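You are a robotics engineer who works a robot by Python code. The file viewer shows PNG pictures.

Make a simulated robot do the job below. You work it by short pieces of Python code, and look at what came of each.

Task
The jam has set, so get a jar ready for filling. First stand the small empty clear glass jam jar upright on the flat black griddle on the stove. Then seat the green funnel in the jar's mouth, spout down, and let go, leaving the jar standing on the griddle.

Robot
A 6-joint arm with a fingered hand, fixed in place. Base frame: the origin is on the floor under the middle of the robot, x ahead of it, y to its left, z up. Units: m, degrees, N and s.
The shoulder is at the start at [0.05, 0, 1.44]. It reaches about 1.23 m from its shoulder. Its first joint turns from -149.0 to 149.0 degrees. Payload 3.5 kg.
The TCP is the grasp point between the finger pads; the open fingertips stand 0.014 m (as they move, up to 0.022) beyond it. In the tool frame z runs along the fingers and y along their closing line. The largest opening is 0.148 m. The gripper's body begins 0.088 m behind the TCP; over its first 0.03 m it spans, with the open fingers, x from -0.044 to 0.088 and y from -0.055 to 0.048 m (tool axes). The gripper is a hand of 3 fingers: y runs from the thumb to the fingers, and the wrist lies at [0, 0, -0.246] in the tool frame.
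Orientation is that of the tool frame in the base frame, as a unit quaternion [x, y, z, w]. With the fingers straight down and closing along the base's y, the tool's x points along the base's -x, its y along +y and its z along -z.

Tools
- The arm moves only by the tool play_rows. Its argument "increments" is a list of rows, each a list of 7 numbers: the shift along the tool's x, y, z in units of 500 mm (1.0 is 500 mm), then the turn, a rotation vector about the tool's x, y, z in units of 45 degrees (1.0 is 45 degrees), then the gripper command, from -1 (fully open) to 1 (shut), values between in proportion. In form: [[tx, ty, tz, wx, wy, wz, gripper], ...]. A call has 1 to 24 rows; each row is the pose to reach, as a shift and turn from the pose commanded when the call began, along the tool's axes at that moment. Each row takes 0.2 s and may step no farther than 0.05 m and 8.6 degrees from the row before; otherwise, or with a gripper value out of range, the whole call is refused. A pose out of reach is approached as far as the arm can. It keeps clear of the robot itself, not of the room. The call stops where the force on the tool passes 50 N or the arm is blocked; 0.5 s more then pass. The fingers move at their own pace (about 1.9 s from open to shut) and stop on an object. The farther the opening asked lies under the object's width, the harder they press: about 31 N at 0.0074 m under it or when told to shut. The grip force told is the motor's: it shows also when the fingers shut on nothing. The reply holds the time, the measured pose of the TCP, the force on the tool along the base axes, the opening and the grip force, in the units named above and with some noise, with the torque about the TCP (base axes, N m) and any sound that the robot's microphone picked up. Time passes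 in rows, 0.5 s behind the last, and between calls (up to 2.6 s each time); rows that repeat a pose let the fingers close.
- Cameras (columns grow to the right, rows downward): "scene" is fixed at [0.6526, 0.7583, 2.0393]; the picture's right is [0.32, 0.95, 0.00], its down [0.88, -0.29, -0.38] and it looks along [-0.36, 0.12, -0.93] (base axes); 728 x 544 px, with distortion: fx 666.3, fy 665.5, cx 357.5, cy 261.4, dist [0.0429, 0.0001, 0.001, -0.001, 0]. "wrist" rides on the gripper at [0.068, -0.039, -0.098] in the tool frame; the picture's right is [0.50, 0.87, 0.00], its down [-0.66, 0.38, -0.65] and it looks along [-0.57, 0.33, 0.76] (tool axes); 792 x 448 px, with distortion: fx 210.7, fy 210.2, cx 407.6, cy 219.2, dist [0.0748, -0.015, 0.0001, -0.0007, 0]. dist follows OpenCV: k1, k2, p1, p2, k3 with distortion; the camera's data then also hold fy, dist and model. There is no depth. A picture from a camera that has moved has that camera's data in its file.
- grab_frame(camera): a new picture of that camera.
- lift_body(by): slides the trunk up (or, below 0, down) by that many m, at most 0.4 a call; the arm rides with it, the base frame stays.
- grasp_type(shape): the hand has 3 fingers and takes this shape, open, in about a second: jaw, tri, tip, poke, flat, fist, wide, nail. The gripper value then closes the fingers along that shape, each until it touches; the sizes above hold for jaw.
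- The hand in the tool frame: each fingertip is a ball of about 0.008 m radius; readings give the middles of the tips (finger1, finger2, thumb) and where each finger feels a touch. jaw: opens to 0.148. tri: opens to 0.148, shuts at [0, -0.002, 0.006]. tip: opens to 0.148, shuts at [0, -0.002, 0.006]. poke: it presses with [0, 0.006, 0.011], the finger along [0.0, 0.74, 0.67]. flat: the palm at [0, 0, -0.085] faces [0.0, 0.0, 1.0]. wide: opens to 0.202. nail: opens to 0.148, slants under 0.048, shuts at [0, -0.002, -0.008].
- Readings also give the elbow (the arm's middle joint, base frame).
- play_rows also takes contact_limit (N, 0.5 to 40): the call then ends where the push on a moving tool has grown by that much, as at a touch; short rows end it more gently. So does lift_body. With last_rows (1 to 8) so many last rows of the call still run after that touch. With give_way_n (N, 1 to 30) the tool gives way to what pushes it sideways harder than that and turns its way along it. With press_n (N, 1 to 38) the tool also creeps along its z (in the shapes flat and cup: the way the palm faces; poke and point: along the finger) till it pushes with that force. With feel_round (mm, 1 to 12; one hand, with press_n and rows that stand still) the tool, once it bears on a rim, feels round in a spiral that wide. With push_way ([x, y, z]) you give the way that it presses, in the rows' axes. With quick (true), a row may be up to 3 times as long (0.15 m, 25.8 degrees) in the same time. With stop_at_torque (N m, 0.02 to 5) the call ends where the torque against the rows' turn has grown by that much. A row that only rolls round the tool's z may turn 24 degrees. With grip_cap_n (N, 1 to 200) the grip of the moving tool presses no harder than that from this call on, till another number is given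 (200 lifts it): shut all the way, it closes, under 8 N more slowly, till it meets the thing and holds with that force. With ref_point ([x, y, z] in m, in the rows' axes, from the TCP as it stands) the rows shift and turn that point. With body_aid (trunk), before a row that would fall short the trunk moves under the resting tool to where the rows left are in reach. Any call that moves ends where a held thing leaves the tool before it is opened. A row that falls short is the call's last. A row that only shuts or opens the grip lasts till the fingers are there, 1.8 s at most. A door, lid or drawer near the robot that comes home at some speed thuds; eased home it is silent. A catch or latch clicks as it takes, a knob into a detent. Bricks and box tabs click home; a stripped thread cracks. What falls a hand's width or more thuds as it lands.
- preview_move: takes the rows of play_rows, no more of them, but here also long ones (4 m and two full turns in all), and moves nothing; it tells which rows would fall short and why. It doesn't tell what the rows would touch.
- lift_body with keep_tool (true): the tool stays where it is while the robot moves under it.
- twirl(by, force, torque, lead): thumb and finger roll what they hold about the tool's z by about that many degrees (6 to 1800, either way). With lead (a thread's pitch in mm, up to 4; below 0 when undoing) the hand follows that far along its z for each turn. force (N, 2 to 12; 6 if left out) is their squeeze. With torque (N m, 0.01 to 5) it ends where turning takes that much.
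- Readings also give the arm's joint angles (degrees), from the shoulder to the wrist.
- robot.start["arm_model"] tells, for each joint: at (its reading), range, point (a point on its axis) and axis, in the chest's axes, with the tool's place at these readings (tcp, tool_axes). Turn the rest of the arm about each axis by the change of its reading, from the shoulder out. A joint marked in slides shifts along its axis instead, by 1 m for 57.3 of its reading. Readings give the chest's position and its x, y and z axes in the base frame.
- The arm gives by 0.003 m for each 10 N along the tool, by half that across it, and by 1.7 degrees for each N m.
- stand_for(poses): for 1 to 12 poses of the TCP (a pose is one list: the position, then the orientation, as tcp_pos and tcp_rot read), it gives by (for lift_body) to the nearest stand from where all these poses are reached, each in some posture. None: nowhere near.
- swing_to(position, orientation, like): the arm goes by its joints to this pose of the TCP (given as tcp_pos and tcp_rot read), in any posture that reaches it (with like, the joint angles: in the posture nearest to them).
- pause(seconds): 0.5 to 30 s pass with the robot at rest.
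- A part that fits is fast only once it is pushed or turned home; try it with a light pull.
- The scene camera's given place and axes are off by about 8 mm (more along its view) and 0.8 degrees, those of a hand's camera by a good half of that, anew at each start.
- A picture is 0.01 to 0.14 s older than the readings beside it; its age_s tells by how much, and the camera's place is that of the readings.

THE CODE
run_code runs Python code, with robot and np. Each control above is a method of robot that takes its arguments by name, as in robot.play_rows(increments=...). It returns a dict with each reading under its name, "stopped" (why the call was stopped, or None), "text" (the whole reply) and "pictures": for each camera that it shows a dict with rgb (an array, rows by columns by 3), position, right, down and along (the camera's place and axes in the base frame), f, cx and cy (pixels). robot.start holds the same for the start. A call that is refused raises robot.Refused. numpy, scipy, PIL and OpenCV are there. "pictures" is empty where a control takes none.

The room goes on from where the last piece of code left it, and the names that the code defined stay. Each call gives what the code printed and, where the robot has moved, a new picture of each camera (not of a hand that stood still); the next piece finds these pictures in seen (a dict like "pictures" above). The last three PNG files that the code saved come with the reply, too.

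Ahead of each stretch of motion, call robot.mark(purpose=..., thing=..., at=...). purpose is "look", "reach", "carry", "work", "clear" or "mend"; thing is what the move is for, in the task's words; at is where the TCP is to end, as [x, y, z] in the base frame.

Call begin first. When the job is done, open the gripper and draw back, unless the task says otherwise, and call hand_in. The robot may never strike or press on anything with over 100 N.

Request:
begin()

```text
The code runs in /workdir/runs/start0.
t: 0.0
tcp_pos: [-0.0834, 0.532, 1.1941]
tcp_rot: [-0.001, 1.0, 0.0, 0.001]
ft_force: [0.4, 0.6, -0.9]
ft_torque: [-0.01, 0.01, 0.01]
grip_width: 0.1478
grip_force: 0.1
shape: jaw
fingertips: [[0.0707, 0.041, 0.0062], [-0.0713, 0.0406, 0.0062], [0.0008, -0.082, 0.0063]]
joint angles: [-104.1, 0.0, 4.1, 2.1, 0.0, -90.0, 14.1]
elbow: [-0.0585, 0.4389, 1.4426]
trunk travel left (down, up): [-0.955, 0.015]
chest position: [0.0002, 0.0004, 1.438]
chest axes: [[1.0, 0.0, 0.0001], [0.0, 1.0, -0.0001], [-0.0001, 0.0001, 1.0]]
at 0 s; pictures: scene, wrist
```

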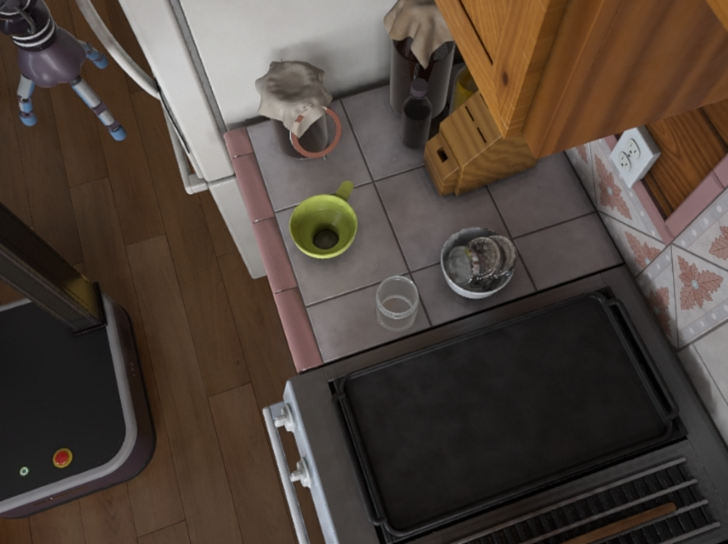

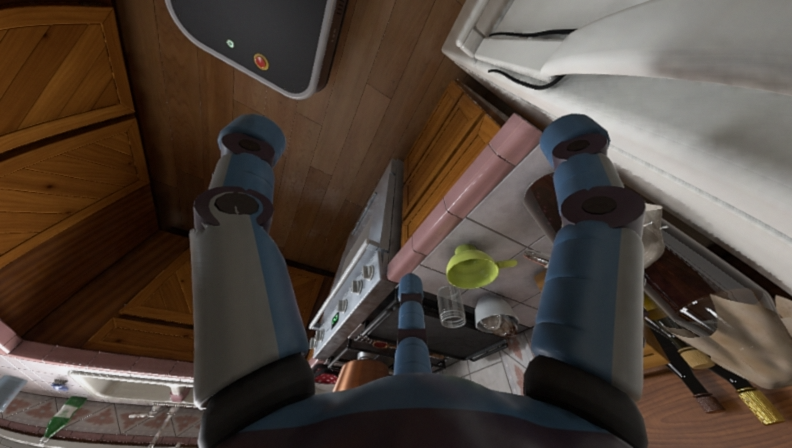

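```python
import numpy as np, cv2
from PIL import Image
s=robot.start
print({k:v for k,v in s.items() if k not in('pictures',)})
for k,p in s['pictures'].items():
    print(k,{a:b for a,b in p.items() if a!='rgb'})
    Image.fromarray(p['rgb']).save(f'{k}0.png')
def crop(p,x0,y0,x1,y1,sc,name):
    im=p['rgb'][y0:y1,x0:x1]
    im=cv2.resize(im,None,fx=sc,fy=sc,interpolation=cv2.INTER_CUBIC)
    Image.fromarray(im).save(name)
crop(s['pictures']['scene'],260,160,460,360,5,'a.png')
crop(s['pictures']['wrist'],380,210,560,360,6,'b.png')
crop(s['pictures']['scene'],0,0,728,544,2,'c.png')
```

```text
{'stopped': None, 'text': 't: 0.0\ntcp_pos: [-0.0834, 0.532, 1.1941]\ntcp_rot: [-0.001, 1.0, 0.0, 0.001]\nft_force: [0.4, 0.6, -0.9]\nft_torque: [-0.01, 0.01, 0.01]\ngrip_width: 0.1478\ngrip_force: 0.1\nshape: jaw\nfingertips: [[0.0707, 0.041, 0.0062], [-0.0713, 0.0406, 0.0062], [0.0008, -0.082, 0.0063]]\njoint angles: [-104.1, 0.0, 4.1, 2.1, 0.0, -90.0, 14.1]\nelbow: [-0.0585, 0.4389, 1.4426]\ntrunk travel left (down, up): [-0.955, 0.015]\nchest position: [0.0002, 0.0004, 1.438]\nchest axes: [[1.0, 0.0, 0.0001], [0.0, 1.0, -0.0001], [-0.0001, 0.0001, 1.0]]', 't': 0.0, 'tcp_pos': [-0.0834, 0.532, 1.1941], 'tcp_rot': [-0.001, 1.0, 0.0, 0.001], 'ft_force': [0.4, 0.6, -0.9], 'ft_torque': [-0.01, 0.01, 0.01], 'grip_width': 0.1478, 'grip_force': 0.1, 'shape': 'jaw', 'fingertips': [[0.0707, 0.041, 0.0062], [-0.0713, 0.0406, 0.0062], [0.0008, -0.082, 0.0063]], 'joint angles': [-104.1, 0.0, 4.1, 2.1, 0.0, -90.0, 14.1], 'elbow': [-0.0585, 0.4389, 1.4426], 'trunk travel left (down, up)': [-0.955, 0.015], 'chest position': [0.0002, 0.0004, 1.438], 'chest axes': [[1.0, 0.0, 0.0001], [0.0, 1.0, -0.0001], [-0.0001, 0.0001, 1.0]], 'arm_model': {'at': [-104.07, 0.0, 4.14, 2.13, 0.0, -90.0, 14.07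], 'range': [[-147.0, 147.0], [0.0, 0.0], [0.0, 16.0], [0.0, 16.0], [-164.0, 164.0], [-115.0, 115.0], [-172.0, 172.0]], 'point': [[0.0501, -0.0002, -0.1099], [0.0501, -0.0002, 0.0001], [-0.0453, 0.3802, 0.0001], [-0.0592, 0.4357, 0.0001], [-0.0592, 0.4357, 0.0001], [-0.0835, 0.5327, 0.0002], [-0.0835, 0.5327, -0.0648]], 'axis': [[-0.0001, 0.0001, -1.0], [0.0, 0.0, 0.0], [-0.2432, 0.97, 0.0002], [-0.2432, 0.97, 0.0002], [-0.2432, 0.97, 0.0002], [0.97, 0.2432, 0.0], [0.0, 0.0001, -1.0]], 'slides': [False, False, True, True, False, False, False], 'tcp': [-0.0835, 0.5327, -0.2455], 'tool_axes': [[-1.0, 0.0, 0.0], [0.0, 1.0, 0.0001], [0.0, 0.0001, -1.0]]}}
scene {'position': array([0.6526, 0.7583, 2.0393]), 'right': array([0.3171, 0.9484, 0.    ]), 'down': array([ 0.8774, -0.2934, -0.3795]), 'along': array([-0.3599,  0.1203, -0.9252]), 'f': 666.3, 'cx': 357.5, 'cy': 261.4, 'fy': 665.5, 'dist': array([ 0.0429,  0.0001,  0.001 , -0.001 ,  0.    ]), 'model': 'radial', 'age_s': 0.044}
wrist {'position': array([-0.1526,  0.4932,  1.2931]), 'right': array([-0.5009,  0.8655, -0.0009]), 'down': array([0.655 , 0.3799, 0.6533]), 'along': array([ 0.5657,  0.3266, -0.7572]), 'f': 210.7, 'cx': 407.6, 'cy': 219.2, 'fy': 210.2, 'dist': array([ 0.0748, -0.015 ,  0.0001, -0.0007,  0.    ]), 'model': 'radial', 'age_s': 0.042}
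at 0 s; pictures: a.png, b.png, c.png
```

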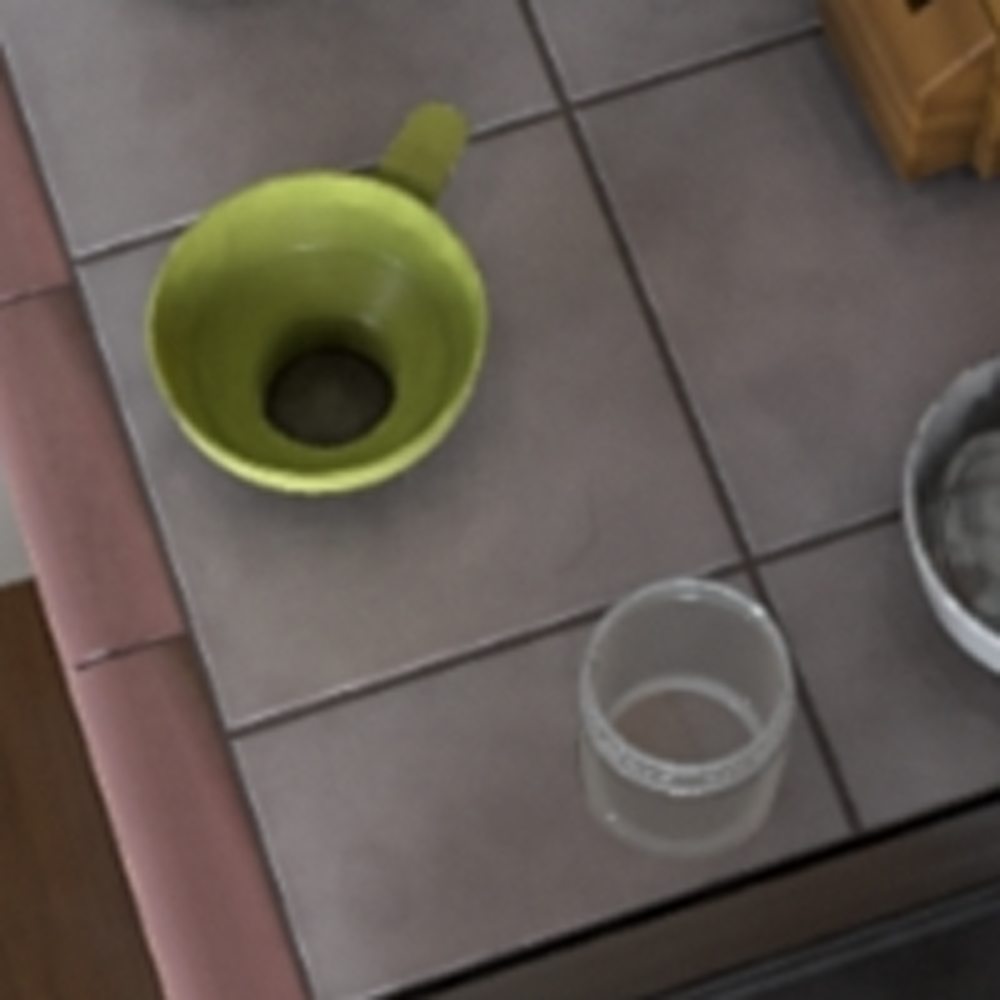

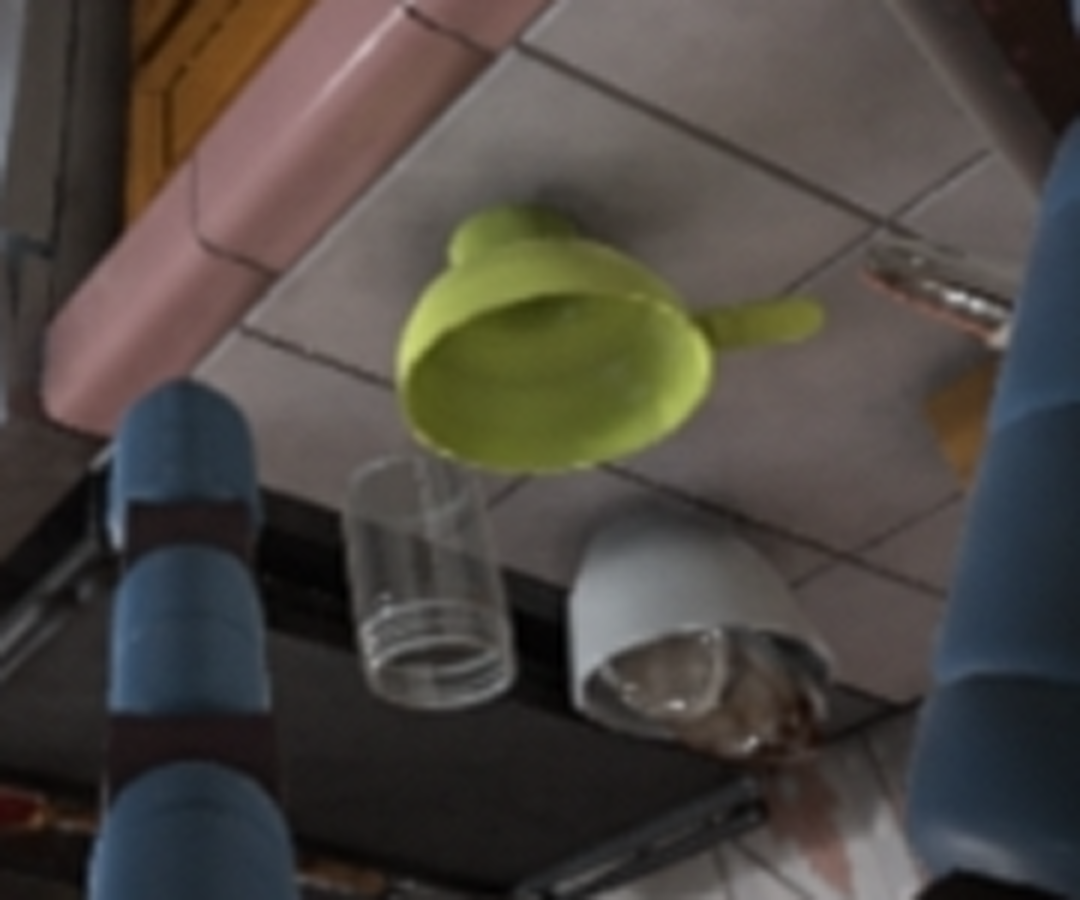

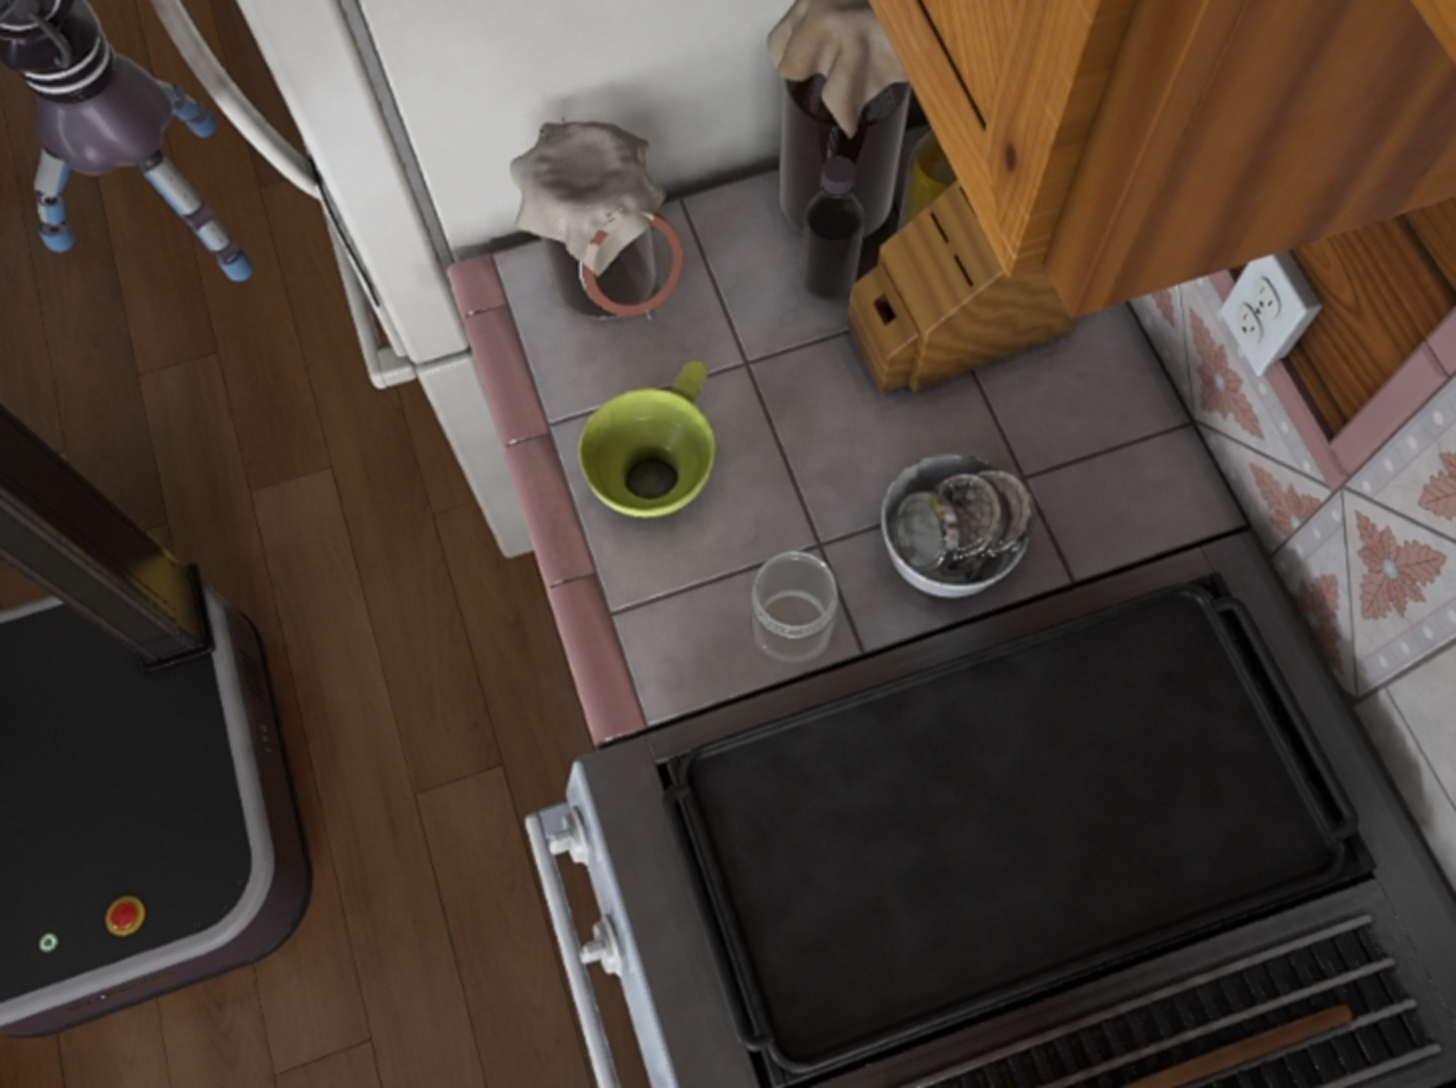

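```python
from scipy.spatial.transform import Rotation as R
from scipy.optimize import least_squares
def Kof(p): return np.array([[p['f'],0,p['cx']],[0,p['fy'],p['cy']],[0,0,1]])
def Rc(p): return np.stack([p['right'],p['down'],p['along']],1)
def ray(p,u,v):
    n=cv2.undistortPointsIter(np.array([[[u,v]]],float),Kof(p),np.array(p['dist']),None,None,(3,100,1e-9))[0,0]
    d=Rc(p)@np.array([n[0],n[1],1]); return np.array(p['position']),d/np.linalg.norm(d)
def proj(p,X):
    X=np.atleast_2d(X).astype(float); c=(X-p['position'])@Rc(p)
    return cv2.projectPoints(c,np.zeros(3),np.zeros(3),Kof(p),np.array(p['dist']))[0][:,0]
def onz(p,u,v,z):
    o,d=ray(p,u,v); return o+d*(z-o[2])/d[2]
def tri(obs):
    A=np.zeros((3,3));b=np.zeros(3);rs=[]
    for p,u,v in obs:
        o,d=ray(p,u,v);M=np.eye(3)-np.outer(d,d);A+=M;b+=M@o;rs.append((o,M))
    X=np.linalg.solve(A,b); return X,[round(float(np.linalg.norm(M@(X-o))),4) for o,M in rs]
S0=s['pictures']['scene'];W0=s['pictures']['wrist']
sa=lambda x,y:(260+(x+.5)/5-.5,160+(y+.5)/5-.5)
wb=lambda x,y:(380+(x+.5)/6-.5,210+(y+.5)/6-.5)
pairs={'tileA':((75,263),(520,45)),'tileB':((232,737),(243,330)),'tileC':((568,108),(888,222)),'handle tip':((447,103),(824,315)),'pinkseam':((187,635),(277,272))}
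for k,(a,b) in pairs.items():
    print(k,tri([(S0,*sa(*a)),(W0,*wb(*b))]))
print('funnel rim ctr',tri([(S0,*sa(318,332)),(W0,*wb(556,380))]))
print('jar rim ctr',tri([(S0,*sa(688,685)),(W0,*wb(440,672))]))
print('jar base ctr',tri([(S0,*sa(685,768)),(W0,*wb(412,490))]))
```

```text
tileA (array([0.06391204, 0.78685708, 0.89787866]), [0.0026, 0.0026])
tileB (array([0.26933318, 0.78573675, 0.90756167]), [0.0053, 0.0053])
tileC (array([0.06101634, 0.98816629, 0.90371322]), [0.0, 0.0])
handle tip (array([0.07784661, 0.93379121, 0.96581261]), [0.0006, 0.0006])
pinkseam (array([0.22674568, 0.78016048, 0.90418229]), [0.007, 0.007])
funnel rim ctr (array([0.15657716, 0.86003346, 0.97674081]), [0.0007, 0.0007])
jar rim ctr (array([0.33416048, 0.93142062, 1.0127376 ]), [0.0024, 0.0024])
jar base ctr (array([0.33385215, 0.93482818, 0.91599399]), [0.0042, 0.0042])
at 0 s; pictures: none, as the robot has not moved
```

```python
sc=lambda x,y:((x+.5)/2-.5,(y+.5)/2-.5)
for z in (0.91,0.93):
  for k,q in {'g near-left':(690,760),'g near-right':(795,1065),'g far-left':(1200,592),'g far-right':(1340,860),'fridge corner':(452,265),'bowl':(955,525)}.items():
    X=onz(S0,*sc(*q),z);print(z,k,X.round(3),round(np.hypot(X[0]-.05,X[1]),3))
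def fitcirc(obs,x0):
    def res(x):
        t=np.linspace(0,2*np.pi,720);C=np.c_[x[0]+x[3]*np.cos(t),x[1]+x[3]*np.sin(t),np.full_like(t,x[2])]
        r=[]
        for p,pts in obs:
            for u,v in pts:
                X=onz(p,u,v,x[2]); a=np.arctan2(X[1]-x[1],X[0]-x[0])
                tt=a+np.linspace(-.6,.6,121)
                P=proj(p,np.c_[x[0]+x[3]*np.cos(tt),x[1]+x[3]*np.sin(tt),np.full_like(tt,x[2])])
                sg=np.sign(np.hypot(X[0]-x[0],X[1]-x[1])-x[3])
                d=np.linalg.norm(P-[u,v],axis=1);i=int(np.clip(d.argmin(),1,119));tv=P[i+1]-P[i-1];tv/=np.linalg.norm(tv)
                e=np.array([u,v])-P[i]
                r.append(sg*abs(e[0]*tv[1]-e[1]*tv[0]))
        return np.array(r)
    o=least_squares(res,x0,diff_step=1e-4);return o.x.round(4),round(float(np.sqrt((o.fun**2).mean())),2)
print(fitcirc([(S0,[sa(*q) for q in [(148,325),(488,320),(320,171),(318,493),(200,215),(440,212),(195,440),(445,432)]]),(W0,[wb(*q) for q in [(400,378),(714,360),(570,292),(540,472),(450,455),(660,435),(450,322)]])],[.157,.86,.977,.06]))
print(fitcirc([(S0,[sa(*q) for q in [(581,690),(796,688),(688,578),(688,793)]]),(W0,[wb(*q) for q in [(363,672),(515,662),(440,708),(440,635)]])],[.334,.931,1.01,.034]))
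crop(S0,0,0,160,160,6,'a.png')
crop(W0,280,260,600,448,4,'b.png')
for rows in ([[0,0,0.2,0,0,0,-1]],[[-0.8,0.8,0.2,0,0,0,-1]]):
    print(robot.preview_move(increments=rows)['text'])
```

```text
0.91 g near-left [0.413 0.815 0.91 ] 0.893
0.91 g near-right [0.666 0.819 0.91 ] 1.025
0.91 g far-left [0.413 1.294 0.91 ] 1.344
0.91 g far-right [0.66  1.297 0.91 ] 1.433
0.91 fridge corner [-0.133  0.745  0.91 ] 0.767
0.91 bowl [0.284 1.112 0.91 ] 1.137
0.93 g near-left [0.418 0.814 0.93 ] 0.893
0.93 g near-right [0.666 0.818 0.93 ] 1.024
0.93 g far-left [0.417 1.285 0.93 ] 1.336
0.93 g far-right [0.659 1.288 0.93 ] 1.425
0.93 fridge corner [-0.119  0.746  0.93 ] 0.764
0.93 bowl [0.291 1.106 0.93 ] 1.132
(array([0.1561, 0.8601, 0.9796, 0.0616]), 0.96)
(array([0.3333, 0.9326, 1.0132, 0.0363]), 0.99)
would fall short: row 1 (row 1: the arm can't take that pose from this posture; short by 0.1 m and 0.0 degrees; the last pose is in reach with the trunk moved by -0.1 m; with body_aid the robot looks for a place from which the rows are in reach)
fingertips at the last pose, as now bent (base frame): [[-0.155, 0.574, 1.088], [-0.013, 0.574, 1.088], [-0.084, 0.451, 1.088]]
would fall short: row 1 (row 1: the arm can't take that pose from this posture; short by 0.563 m and 0.0 degrees; the last pose is in reach with the trunk moved by -0.1 m; with body_aid the robot looks for a place from which the rows are in reach)
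fingertips at the last pose, as now bent (base frame): [[0.245, 0.974, 1.088], [0.387, 0.974, 1.088], [0.316, 0.851, 1.088]]
at 0 s; pictures: scene, wrist, a.png, b.png
```

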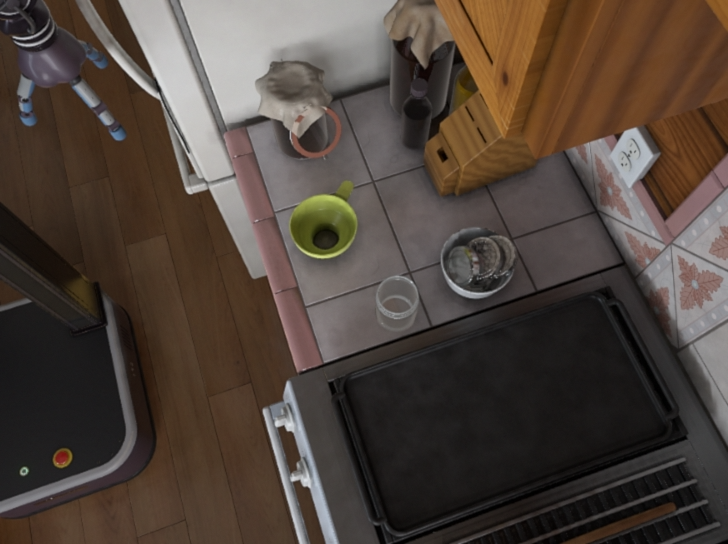

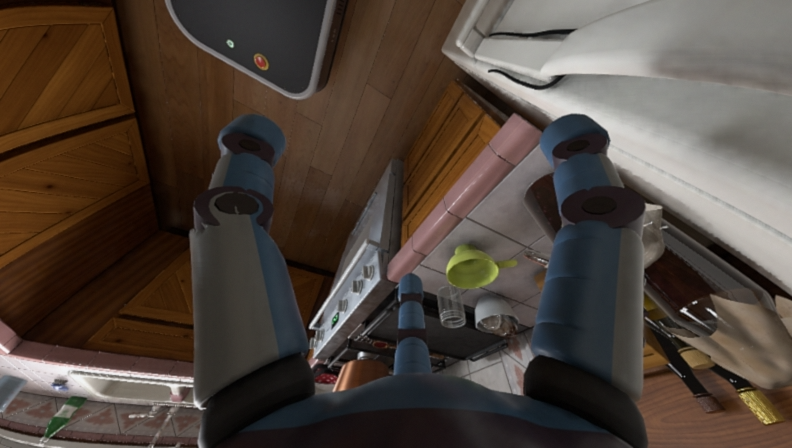

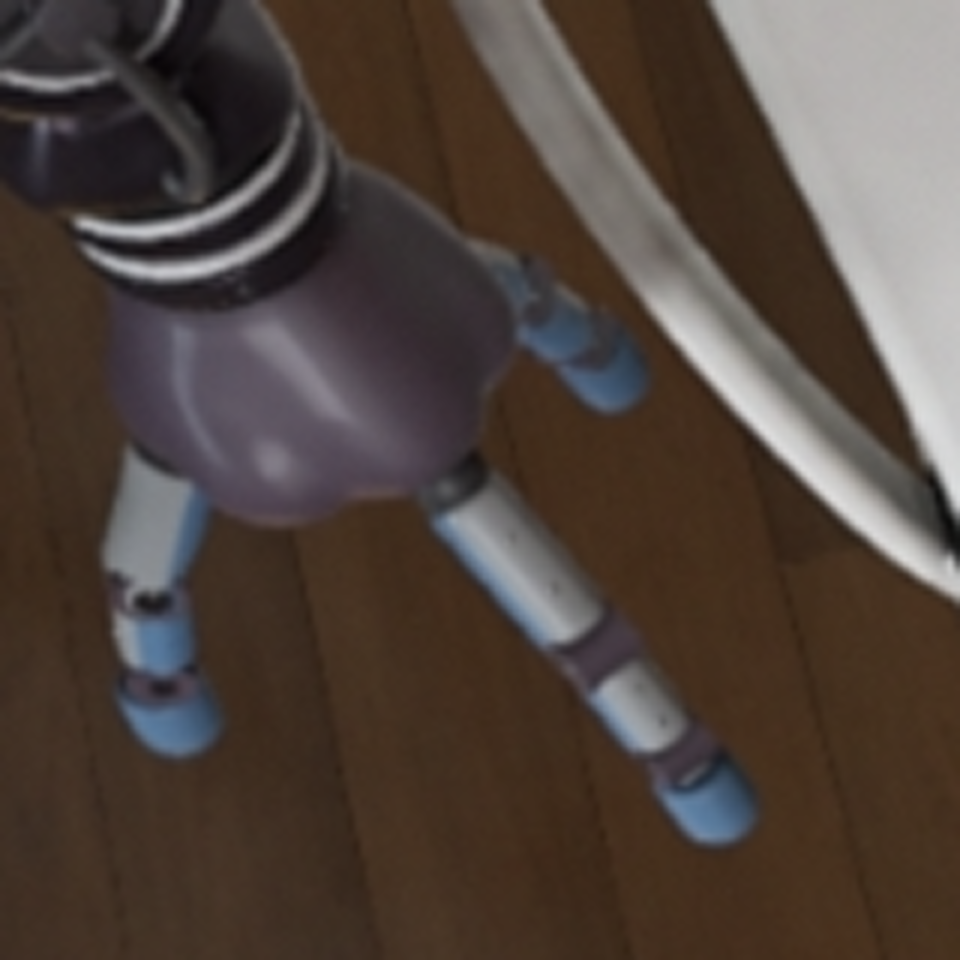

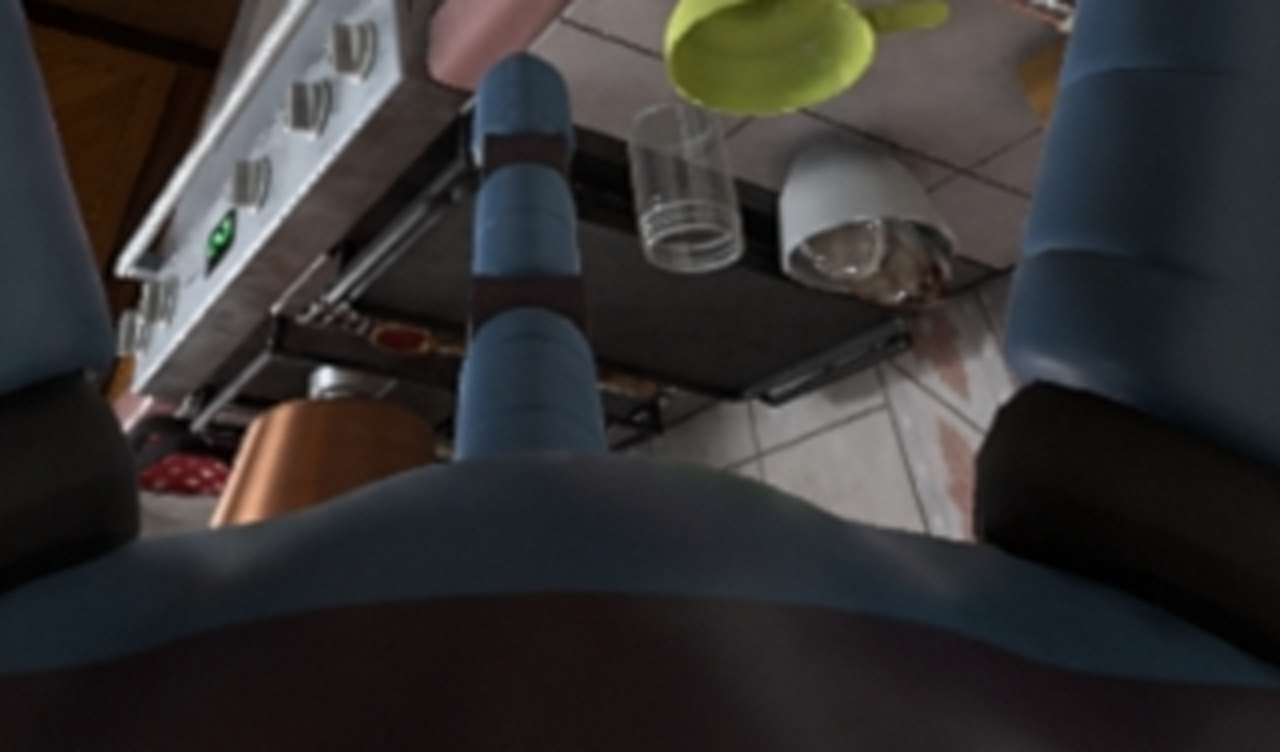

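```python
cur=dict(s)
def Rt(r): return R.from_quat(r['tcp_rot'])
Rdown=R.from_quat([0,1,0,0])
def Ryaw(a): return R.from_euler('z',a,degrees=True)*Rdown
def row(p0,R0,p,Rn,g):
    d=R0.inv().apply(np.array(p)-p0)/0.5; w=(R0.inv()*Rn).as_rotvec(degrees=True)/45
    return [*map(float,d),*map(float,w),float(g)]
p0=np.array(s['tcp_pos']);R0=Rt(s)
for p in ([.334,.932,1.1941],[.485,.88,1.1941],[.49,.89,1.1941],[.50,.90,1.1941],[.334,.932,1.18],[.334,.932,1.16],[.334,.932,1.14]):
    print(p,round(np.hypot(p[0]-.05,p[1]),3),robot.preview_move(increments=[row(p0,R0,p,Ryaw(30),-1)])['text'].split('\n')[0])
# finger shape from wrist picture
def onplane(p,u,v,pt,n):
    o,d=ray(p,u,v);return o+d*((pt-o)@n)/(d@n)
nt=R0.apply([1,0,0])
for q in [(252,114),(286,140),(272,165),(273,200),(275,228),(290,270),(308,350),(218,140),(208,180),(192,230),(195,330)]:
    X=onplane(W0,*q,p0,nt);print(q,R0.inv().apply(X-p0).round(4))
crop(W0,150,90,350,448,3,'a.png')
crop(S0,230,40,380,200,6,'b.png')
```

```text
[0.334, 0.932, 1.1941] 0.974 every row is in reach
[0.485, 0.88, 1.1941] 0.982 every row is in reach
[0.49, 0.89, 1.1941] 0.993 every row is in reach
[0.5, 0.9, 1.1941] 1.006 would fall short: row 1 (row 1: joint 2, 3 at its end (1 is at the shoulder); short by 0.014 m and 1.0 degrees; no clear posture reaches the last pose from here; with body_aid the robot looks for a place from which the rows are in reach)
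[0.334, 0.932, 1.18] 0.974 would fall short: row 1 (row 1: the arm can't take that pose from this posture; short by 0.483 m and 24.0 degrees; no clear posture reaches the last pose from here; with body_aid the robot looks for a place from which the rows are in reach)
[0.334, 0.932, 1.16] 0.974 would fall short: row 1 (row 1: the arm can't take that pose from this posture; short by 0.543 m and 28.0 degrees; no clear posture reaches the last pose from here; with body_aid the robot looks for a place from which the rows are in reach)
[0.334, 0.932, 1.14] 0.974 would fall short: row 1 (row 1: the arm can't take that pose from this posture; short by 0.557 m and 28.0 degrees; no clear posture reaches the last pose from here; with body_aid the robot looks for a place from which the rows are in reach)
(252, 114) [ 0.     -0.0921  0.0235]
(286, 140) [ 0.     -0.0727  0.0149]
(272, 165) [-0.     -0.0687 -0.0097]
(273, 200) [-0.     -0.0595 -0.0301]
(275, 228) [-0.     -0.0533 -0.0428]
(290, 270) [ 0.     -0.0426 -0.057 ]
(308, 350) [ 0.     -0.0294 -0.0777]
(218, 140) [-0.     -0.0888 -0.0085]
(208, 180) [-0.     -0.0787 -0.0318]
(192, 230) [-0.     -0.0703 -0.0526]
(195, 330) [-0.     -0.0542 -0.077 ]
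at 0 s; pictures: scene, wrist, a.png, b.png
```

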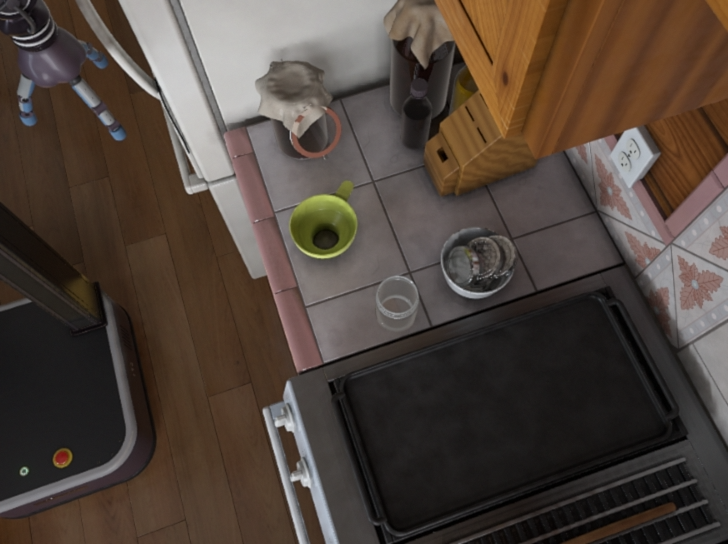

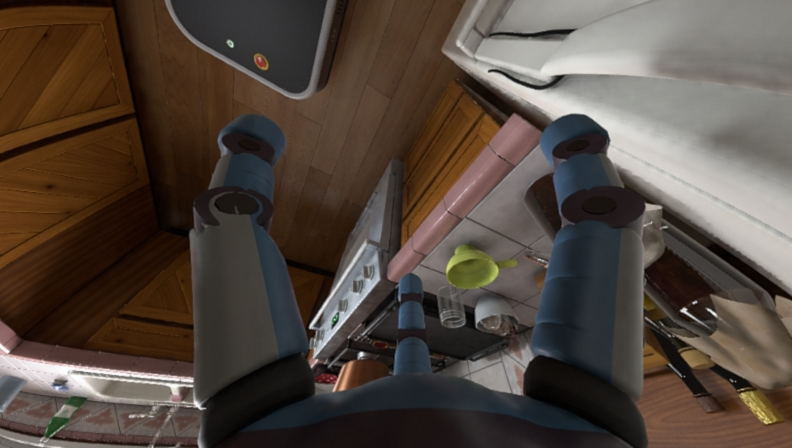

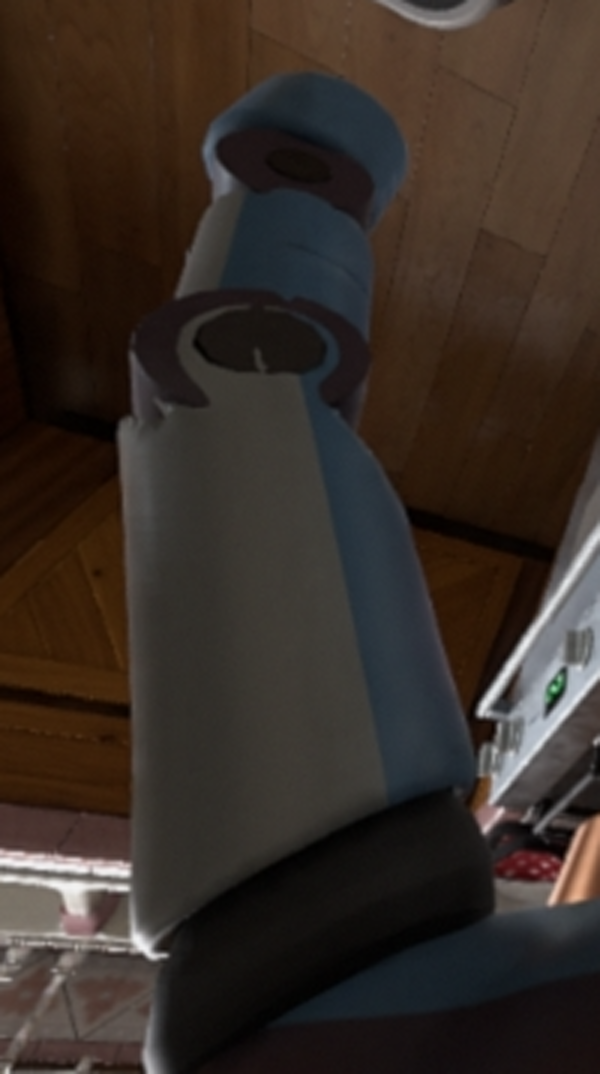

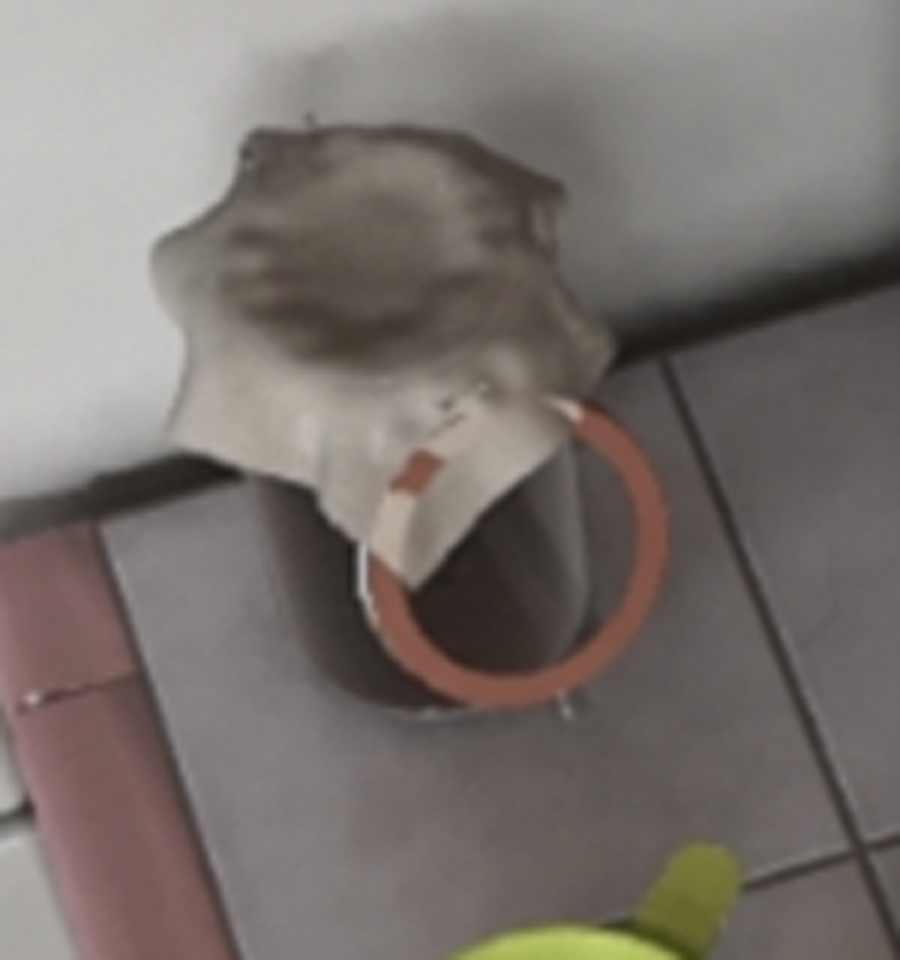

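```python
crop(W0,480,130,792,448,4,'a.png')
crop(W0,420,0,792,160,3,'b.png')
sb=lambda x,y:(230+(x+.5)/6-.5,40+(y+.5)/6-.5)
for z in (1.0,1.05,1.1,1.15):
    print(z,'lid tip',onz(S0,*sb(560,700),z).round(3),'lid ctr',onz(S0,*sb(515,550),z).round(3),'cloth top',onz(S0,*sb(370,240),z).round(3))
print('clip jar base front',onz(S0,*sb(450,720),.905).round(3))
for z in (1.32,1.4,1.5,1.55): print('cab',onz(S0,505,135,z).round(3))
for z in (.9,1.0,1.1,1.2,1.3): print('fridge handle',onz(S0,158,93,z).round(3),onz(S0,110,45,z).round(3),onz(S0,80,0,z).round(3))
```

```text
1.0 lid tip [0.034 0.899 1.   ] lid ctr [-0.021  0.902  1.   ] cloth top [-0.144  0.893  1.   ]
1.05 lid tip [0.064 0.893 1.05 ] lid ctr [0.012 0.895 1.05 ] cloth top [-0.106  0.886  1.05 ]
1.1 lid tip [0.094 0.886 1.1  ] lid ctr [0.044 0.888 1.1  ] cloth top [-0.068  0.88   1.1  ]
1.15 lid tip [0.123 0.879 1.15 ] lid ctr [0.077 0.881 1.15 ] cloth top [-0.029  0.873  1.15 ]
clip jar base front [-0.026  0.876  0.905]
cab [0.268 1.083 1.32 ]
cab [0.311 1.047 1.4  ]
cab [0.364 1.002 1.5  ]
cab [0.391 0.979 1.55 ]
fridge handle [-0.274  0.638  0.9  ] [-0.424  0.569  0.9  ] [-0.563  0.531  0.9  ]
fridge handle [-0.193  0.648  1.   ] [-0.33   0.585  1.   ] [-0.457  0.551  1.   ]
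fridge handle [-0.111  0.659  1.1  ] [-0.235  0.602  1.1  ] [-0.35   0.571  1.1  ]
fridge handle [-0.03   0.669  1.2  ] [-0.141  0.619  1.2  ] [-0.243  0.591  1.2  ]
fridge handle [0.051 0.68  1.3  ] [-0.046  0.635  1.3  ] [-0.136  0.611  1.3  ]
at 0 s; pictures: a.png, b.png
```

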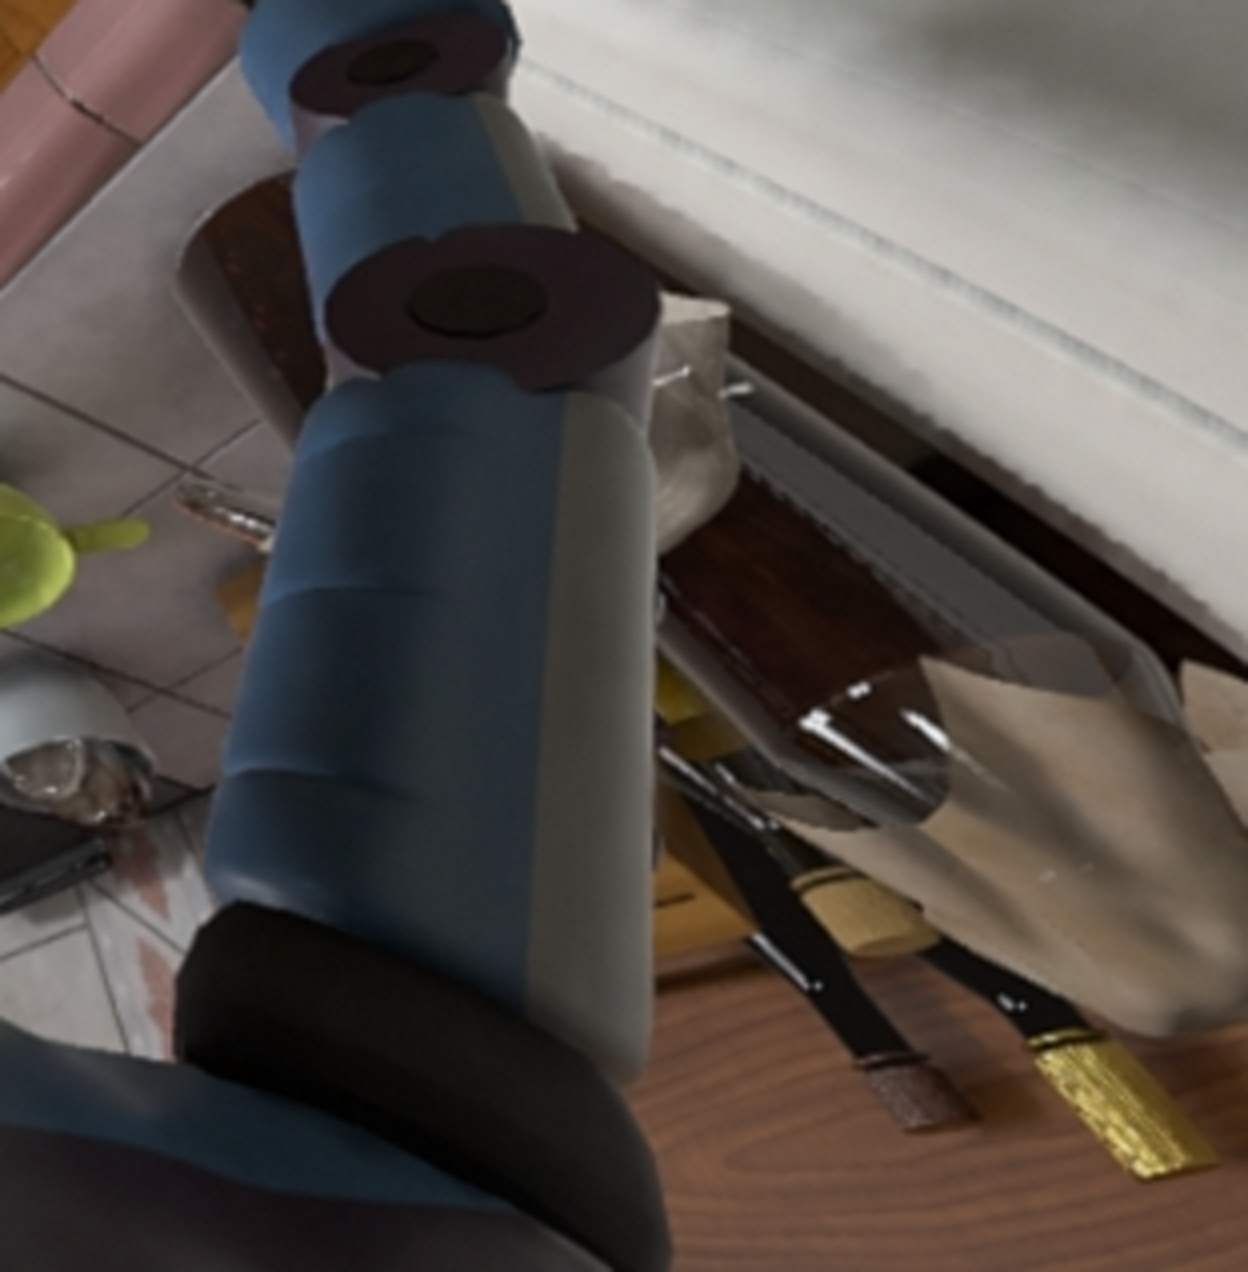

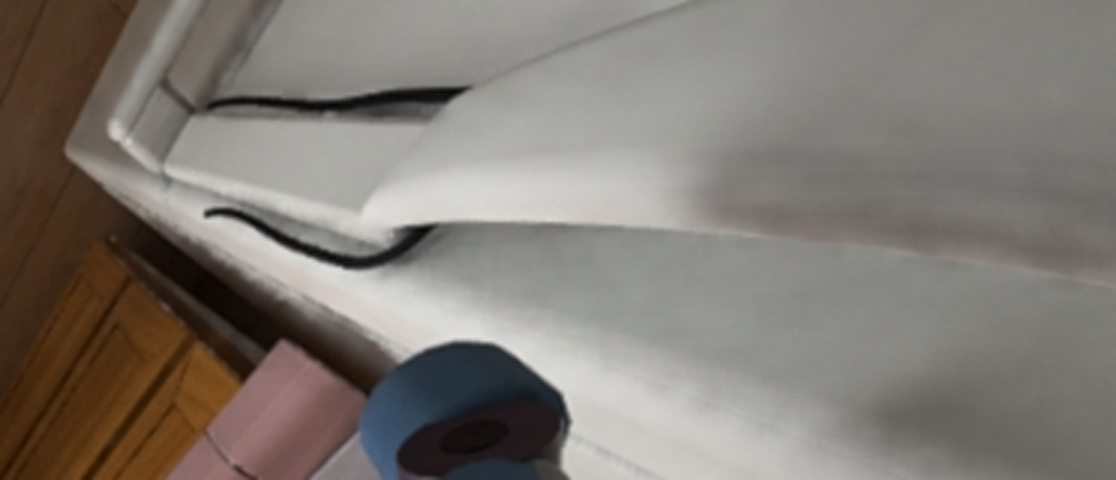

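```python
print('lid tip',tri([(S0,*sb(560,700)),(W0,480+178/4,130+497/4)]))
print('fridge handle low',tri([(S0,158,93),(W0,420+365/3,215/3)]))
# handle edge at upper parts: find closest approach for rays
for q in [(420+700/3,200/3),(420+1100/3,260/3)]:
    o,d=ray(W0,*q)
    for t in (.1,.13,.16,.2,.25):
        X=o+d*t;print(q,t,X.round(3),proj(S0,X).round(0))
```

```text
lid tip (array([0.03220346, 0.89776814, 0.99030821]), [0.0042, 0.0042])
fridge handle low (array([-0.19840645,  0.6460997 ,  0.99079098]), [0.0019, 0.0019])
(653.3333333333334, 66.66666666666667) 0.1 [-0.178  0.555  1.219] [[59. 28.]]
(653.3333333333334, 66.66666666666667) 0.13 [-0.186  0.574  1.197] [[77. 31.]]
(653.3333333333334, 66.66666666666667) 0.16 [-0.194  0.593  1.175] [[93. 34.]]
(653.3333333333334, 66.66666666666667) 0.2 [-0.204  0.618  1.145] [[114.  39.]]
(653.3333333333334, 66.66666666666667) 0.25 [-0.217  0.649  1.108] [[138.  43.]]
(786.6666666666667, 86.66666666666667) 0.1 [-0.185  0.569  1.237] [[63. 14.]]
(786.6666666666667, 86.66666666666667) 0.13 [-0.194  0.592  1.22 ] [[82. 14.]]
(786.6666666666667, 86.66666666666667) 0.16 [-0.204  0.615  1.203] [[99. 14.]]
(786.6666666666667, 86.66666666666667) 0.2 [-0.216  0.646  1.181] [[122.  13.]]
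(786.6666666666667, 86.66666666666667) 0.25 [-0.232  0.684  1.152] [[148.  13.]]
at 0 s; pictures: none, as the robot has not moved
```

```python
from scipy.spatial.transform import Slerp
last=dict(s); cmd={'p':np.array(s['tcp_pos']),'R':Rt(s),'g':-1.0}
def show(r):
    print(r['text'])
def path_rows(p1,R1,g1,n,ctrl=None,hold=0):
    p0,R0,g0=cmd['p'],cmd['R'],cmd['g'];p1=np.array(p1,float)
    sl=Slerp([0,1],R.concatenate([R0,R1]));rows=[]
    for i in range(1,n+1):
        u=i/n;e=0.5-0.5*np.cos(np.pi*u)
        p=p0+(p1-p0)*e if ctrl is None else (1-e)**2*p0+2*e*(1-e)*np.array(ctrl)+e*e*p1
        rows.append(row(p0,R0,p,sl(e),g0+(g1-g0)*e))
    return rows+[rows[-1]]*hold
def go(p1,R1,g1,n,ctrl=None,hold=0,**kw):
    global last
    rows=path_rows(p1,R1,g1,n,ctrl,hold)
    pv=robot.preview_move(increments=rows)['text']
    if 'every row is in reach' not in pv:
        print('NOT MOVED',pv);return None
    r=robot.play_rows(increments=rows,**kw);last=r
    cmd.update(p=np.array(p1,float),R=R1,g=g1)
    if r['stopped']: cmd.update(p=np.array(r['tcp_pos']))
    show(r);return r
def lift(by,**kw):
    global last
    r=robot.lift_body(by=by,**kw);last=r
    cmd['p']=cmd['p']+[0,0,by]
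    if r['stopped']: cmd['p'][2]=r['tcp_pos'][2]
    show(r);return r
z=cmd['p'][2]
robot.mark(purpose='reach',thing='small empty clear glass jam jar',at=[0.333,0.932,0.985])
r=go([0.298,0.885,z],Ryaw(35),-0.75,19,ctrl=[0.14,0.66,z])
```

```text
t: 4.5
tcp_pos: [0.2988, 0.8854, 1.1935]
tcp_rot: [-0.297, 0.955, -0.002, -0.001]
ft_force: [0.3, 0.6, -0.7]
ft_torque: [0.02, -0.02, 0.02]
grip_width: 0.1293
grip_force: 0.0
shape: jaw
fingertips: [[0.0622, 0.0356, 0.0069], [-0.0626, 0.036, 0.0073], [-0.0003, -0.0724, 0.0061]]
joint angles: [-74.3, 0.0, 14.6, 12.9, 0.1, -90.2, -50.3]
elbow: [0.2733, 0.7895, 1.4411]
joints allow a turn about the tool's z of: [220.0, -120.0]
trunk travel left (down, up): [-0.955, 0.015]
chest position: [0.0002, 0.0005, 1.438]
chest axes: [[1.0, 0.0, 0.0], [0.0, 1.0, -0.0002], [0.0, 0.0002, 1.0]]
at 4 s; pictures: scene, wrist
```

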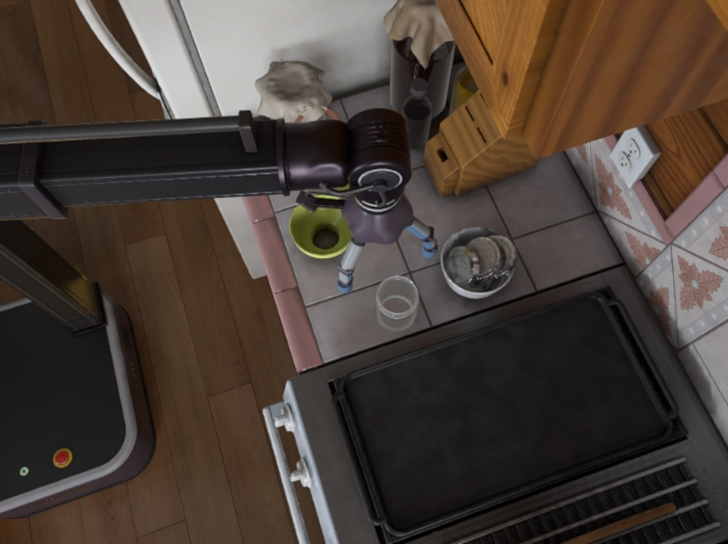

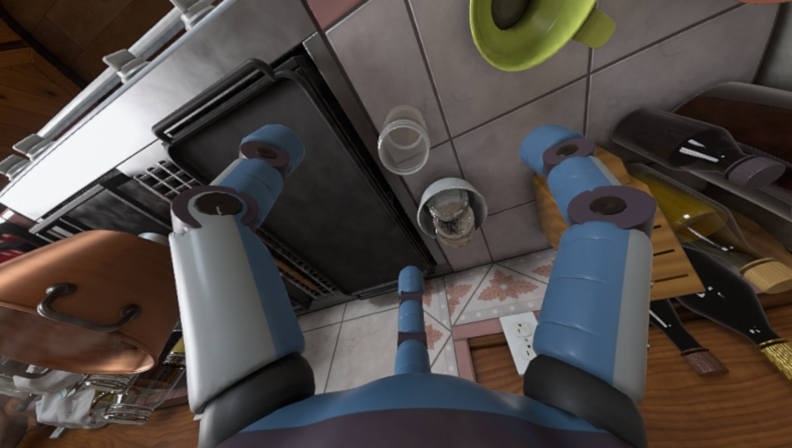

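```python
W1=seen['wrist'];S1=seen['scene']
print({a:b for a,b in W1.items() if a!='rgb'})
crop(W1,350,80,470,200,8,'a.png')
crop(W1,440,0,640,120,6,'b.png')
im=W1['rgb'][20:330,130:470].astype(float);im=(255*(im/255)**0.6).astype(np.uint8)
Image.fromarray(cv2.resize(im,None,fx=4,fy=4,interpolation=cv2.INTER_CUBIC)).save('c.png')
```

```text
{'position': array([0.2643, 0.8142, 1.2917]), 'right': array([-0.9032,  0.4292, -0.0014]), 'down': array([0.3251, 0.6862, 0.6508]), 'along': array([ 0.2803,  0.5873, -0.7593]), 'f': 210.7, 'cx': 407.6, 'cy': 219.2, 'fy': 210.2, 'dist': array([ 0.0748, -0.015 ,  0.0001, -0.0007,  0.    ]), 'model': 'radial', 'age_s': 0.028}
at 4 s; pictures: a.png, b.png, c.png
```

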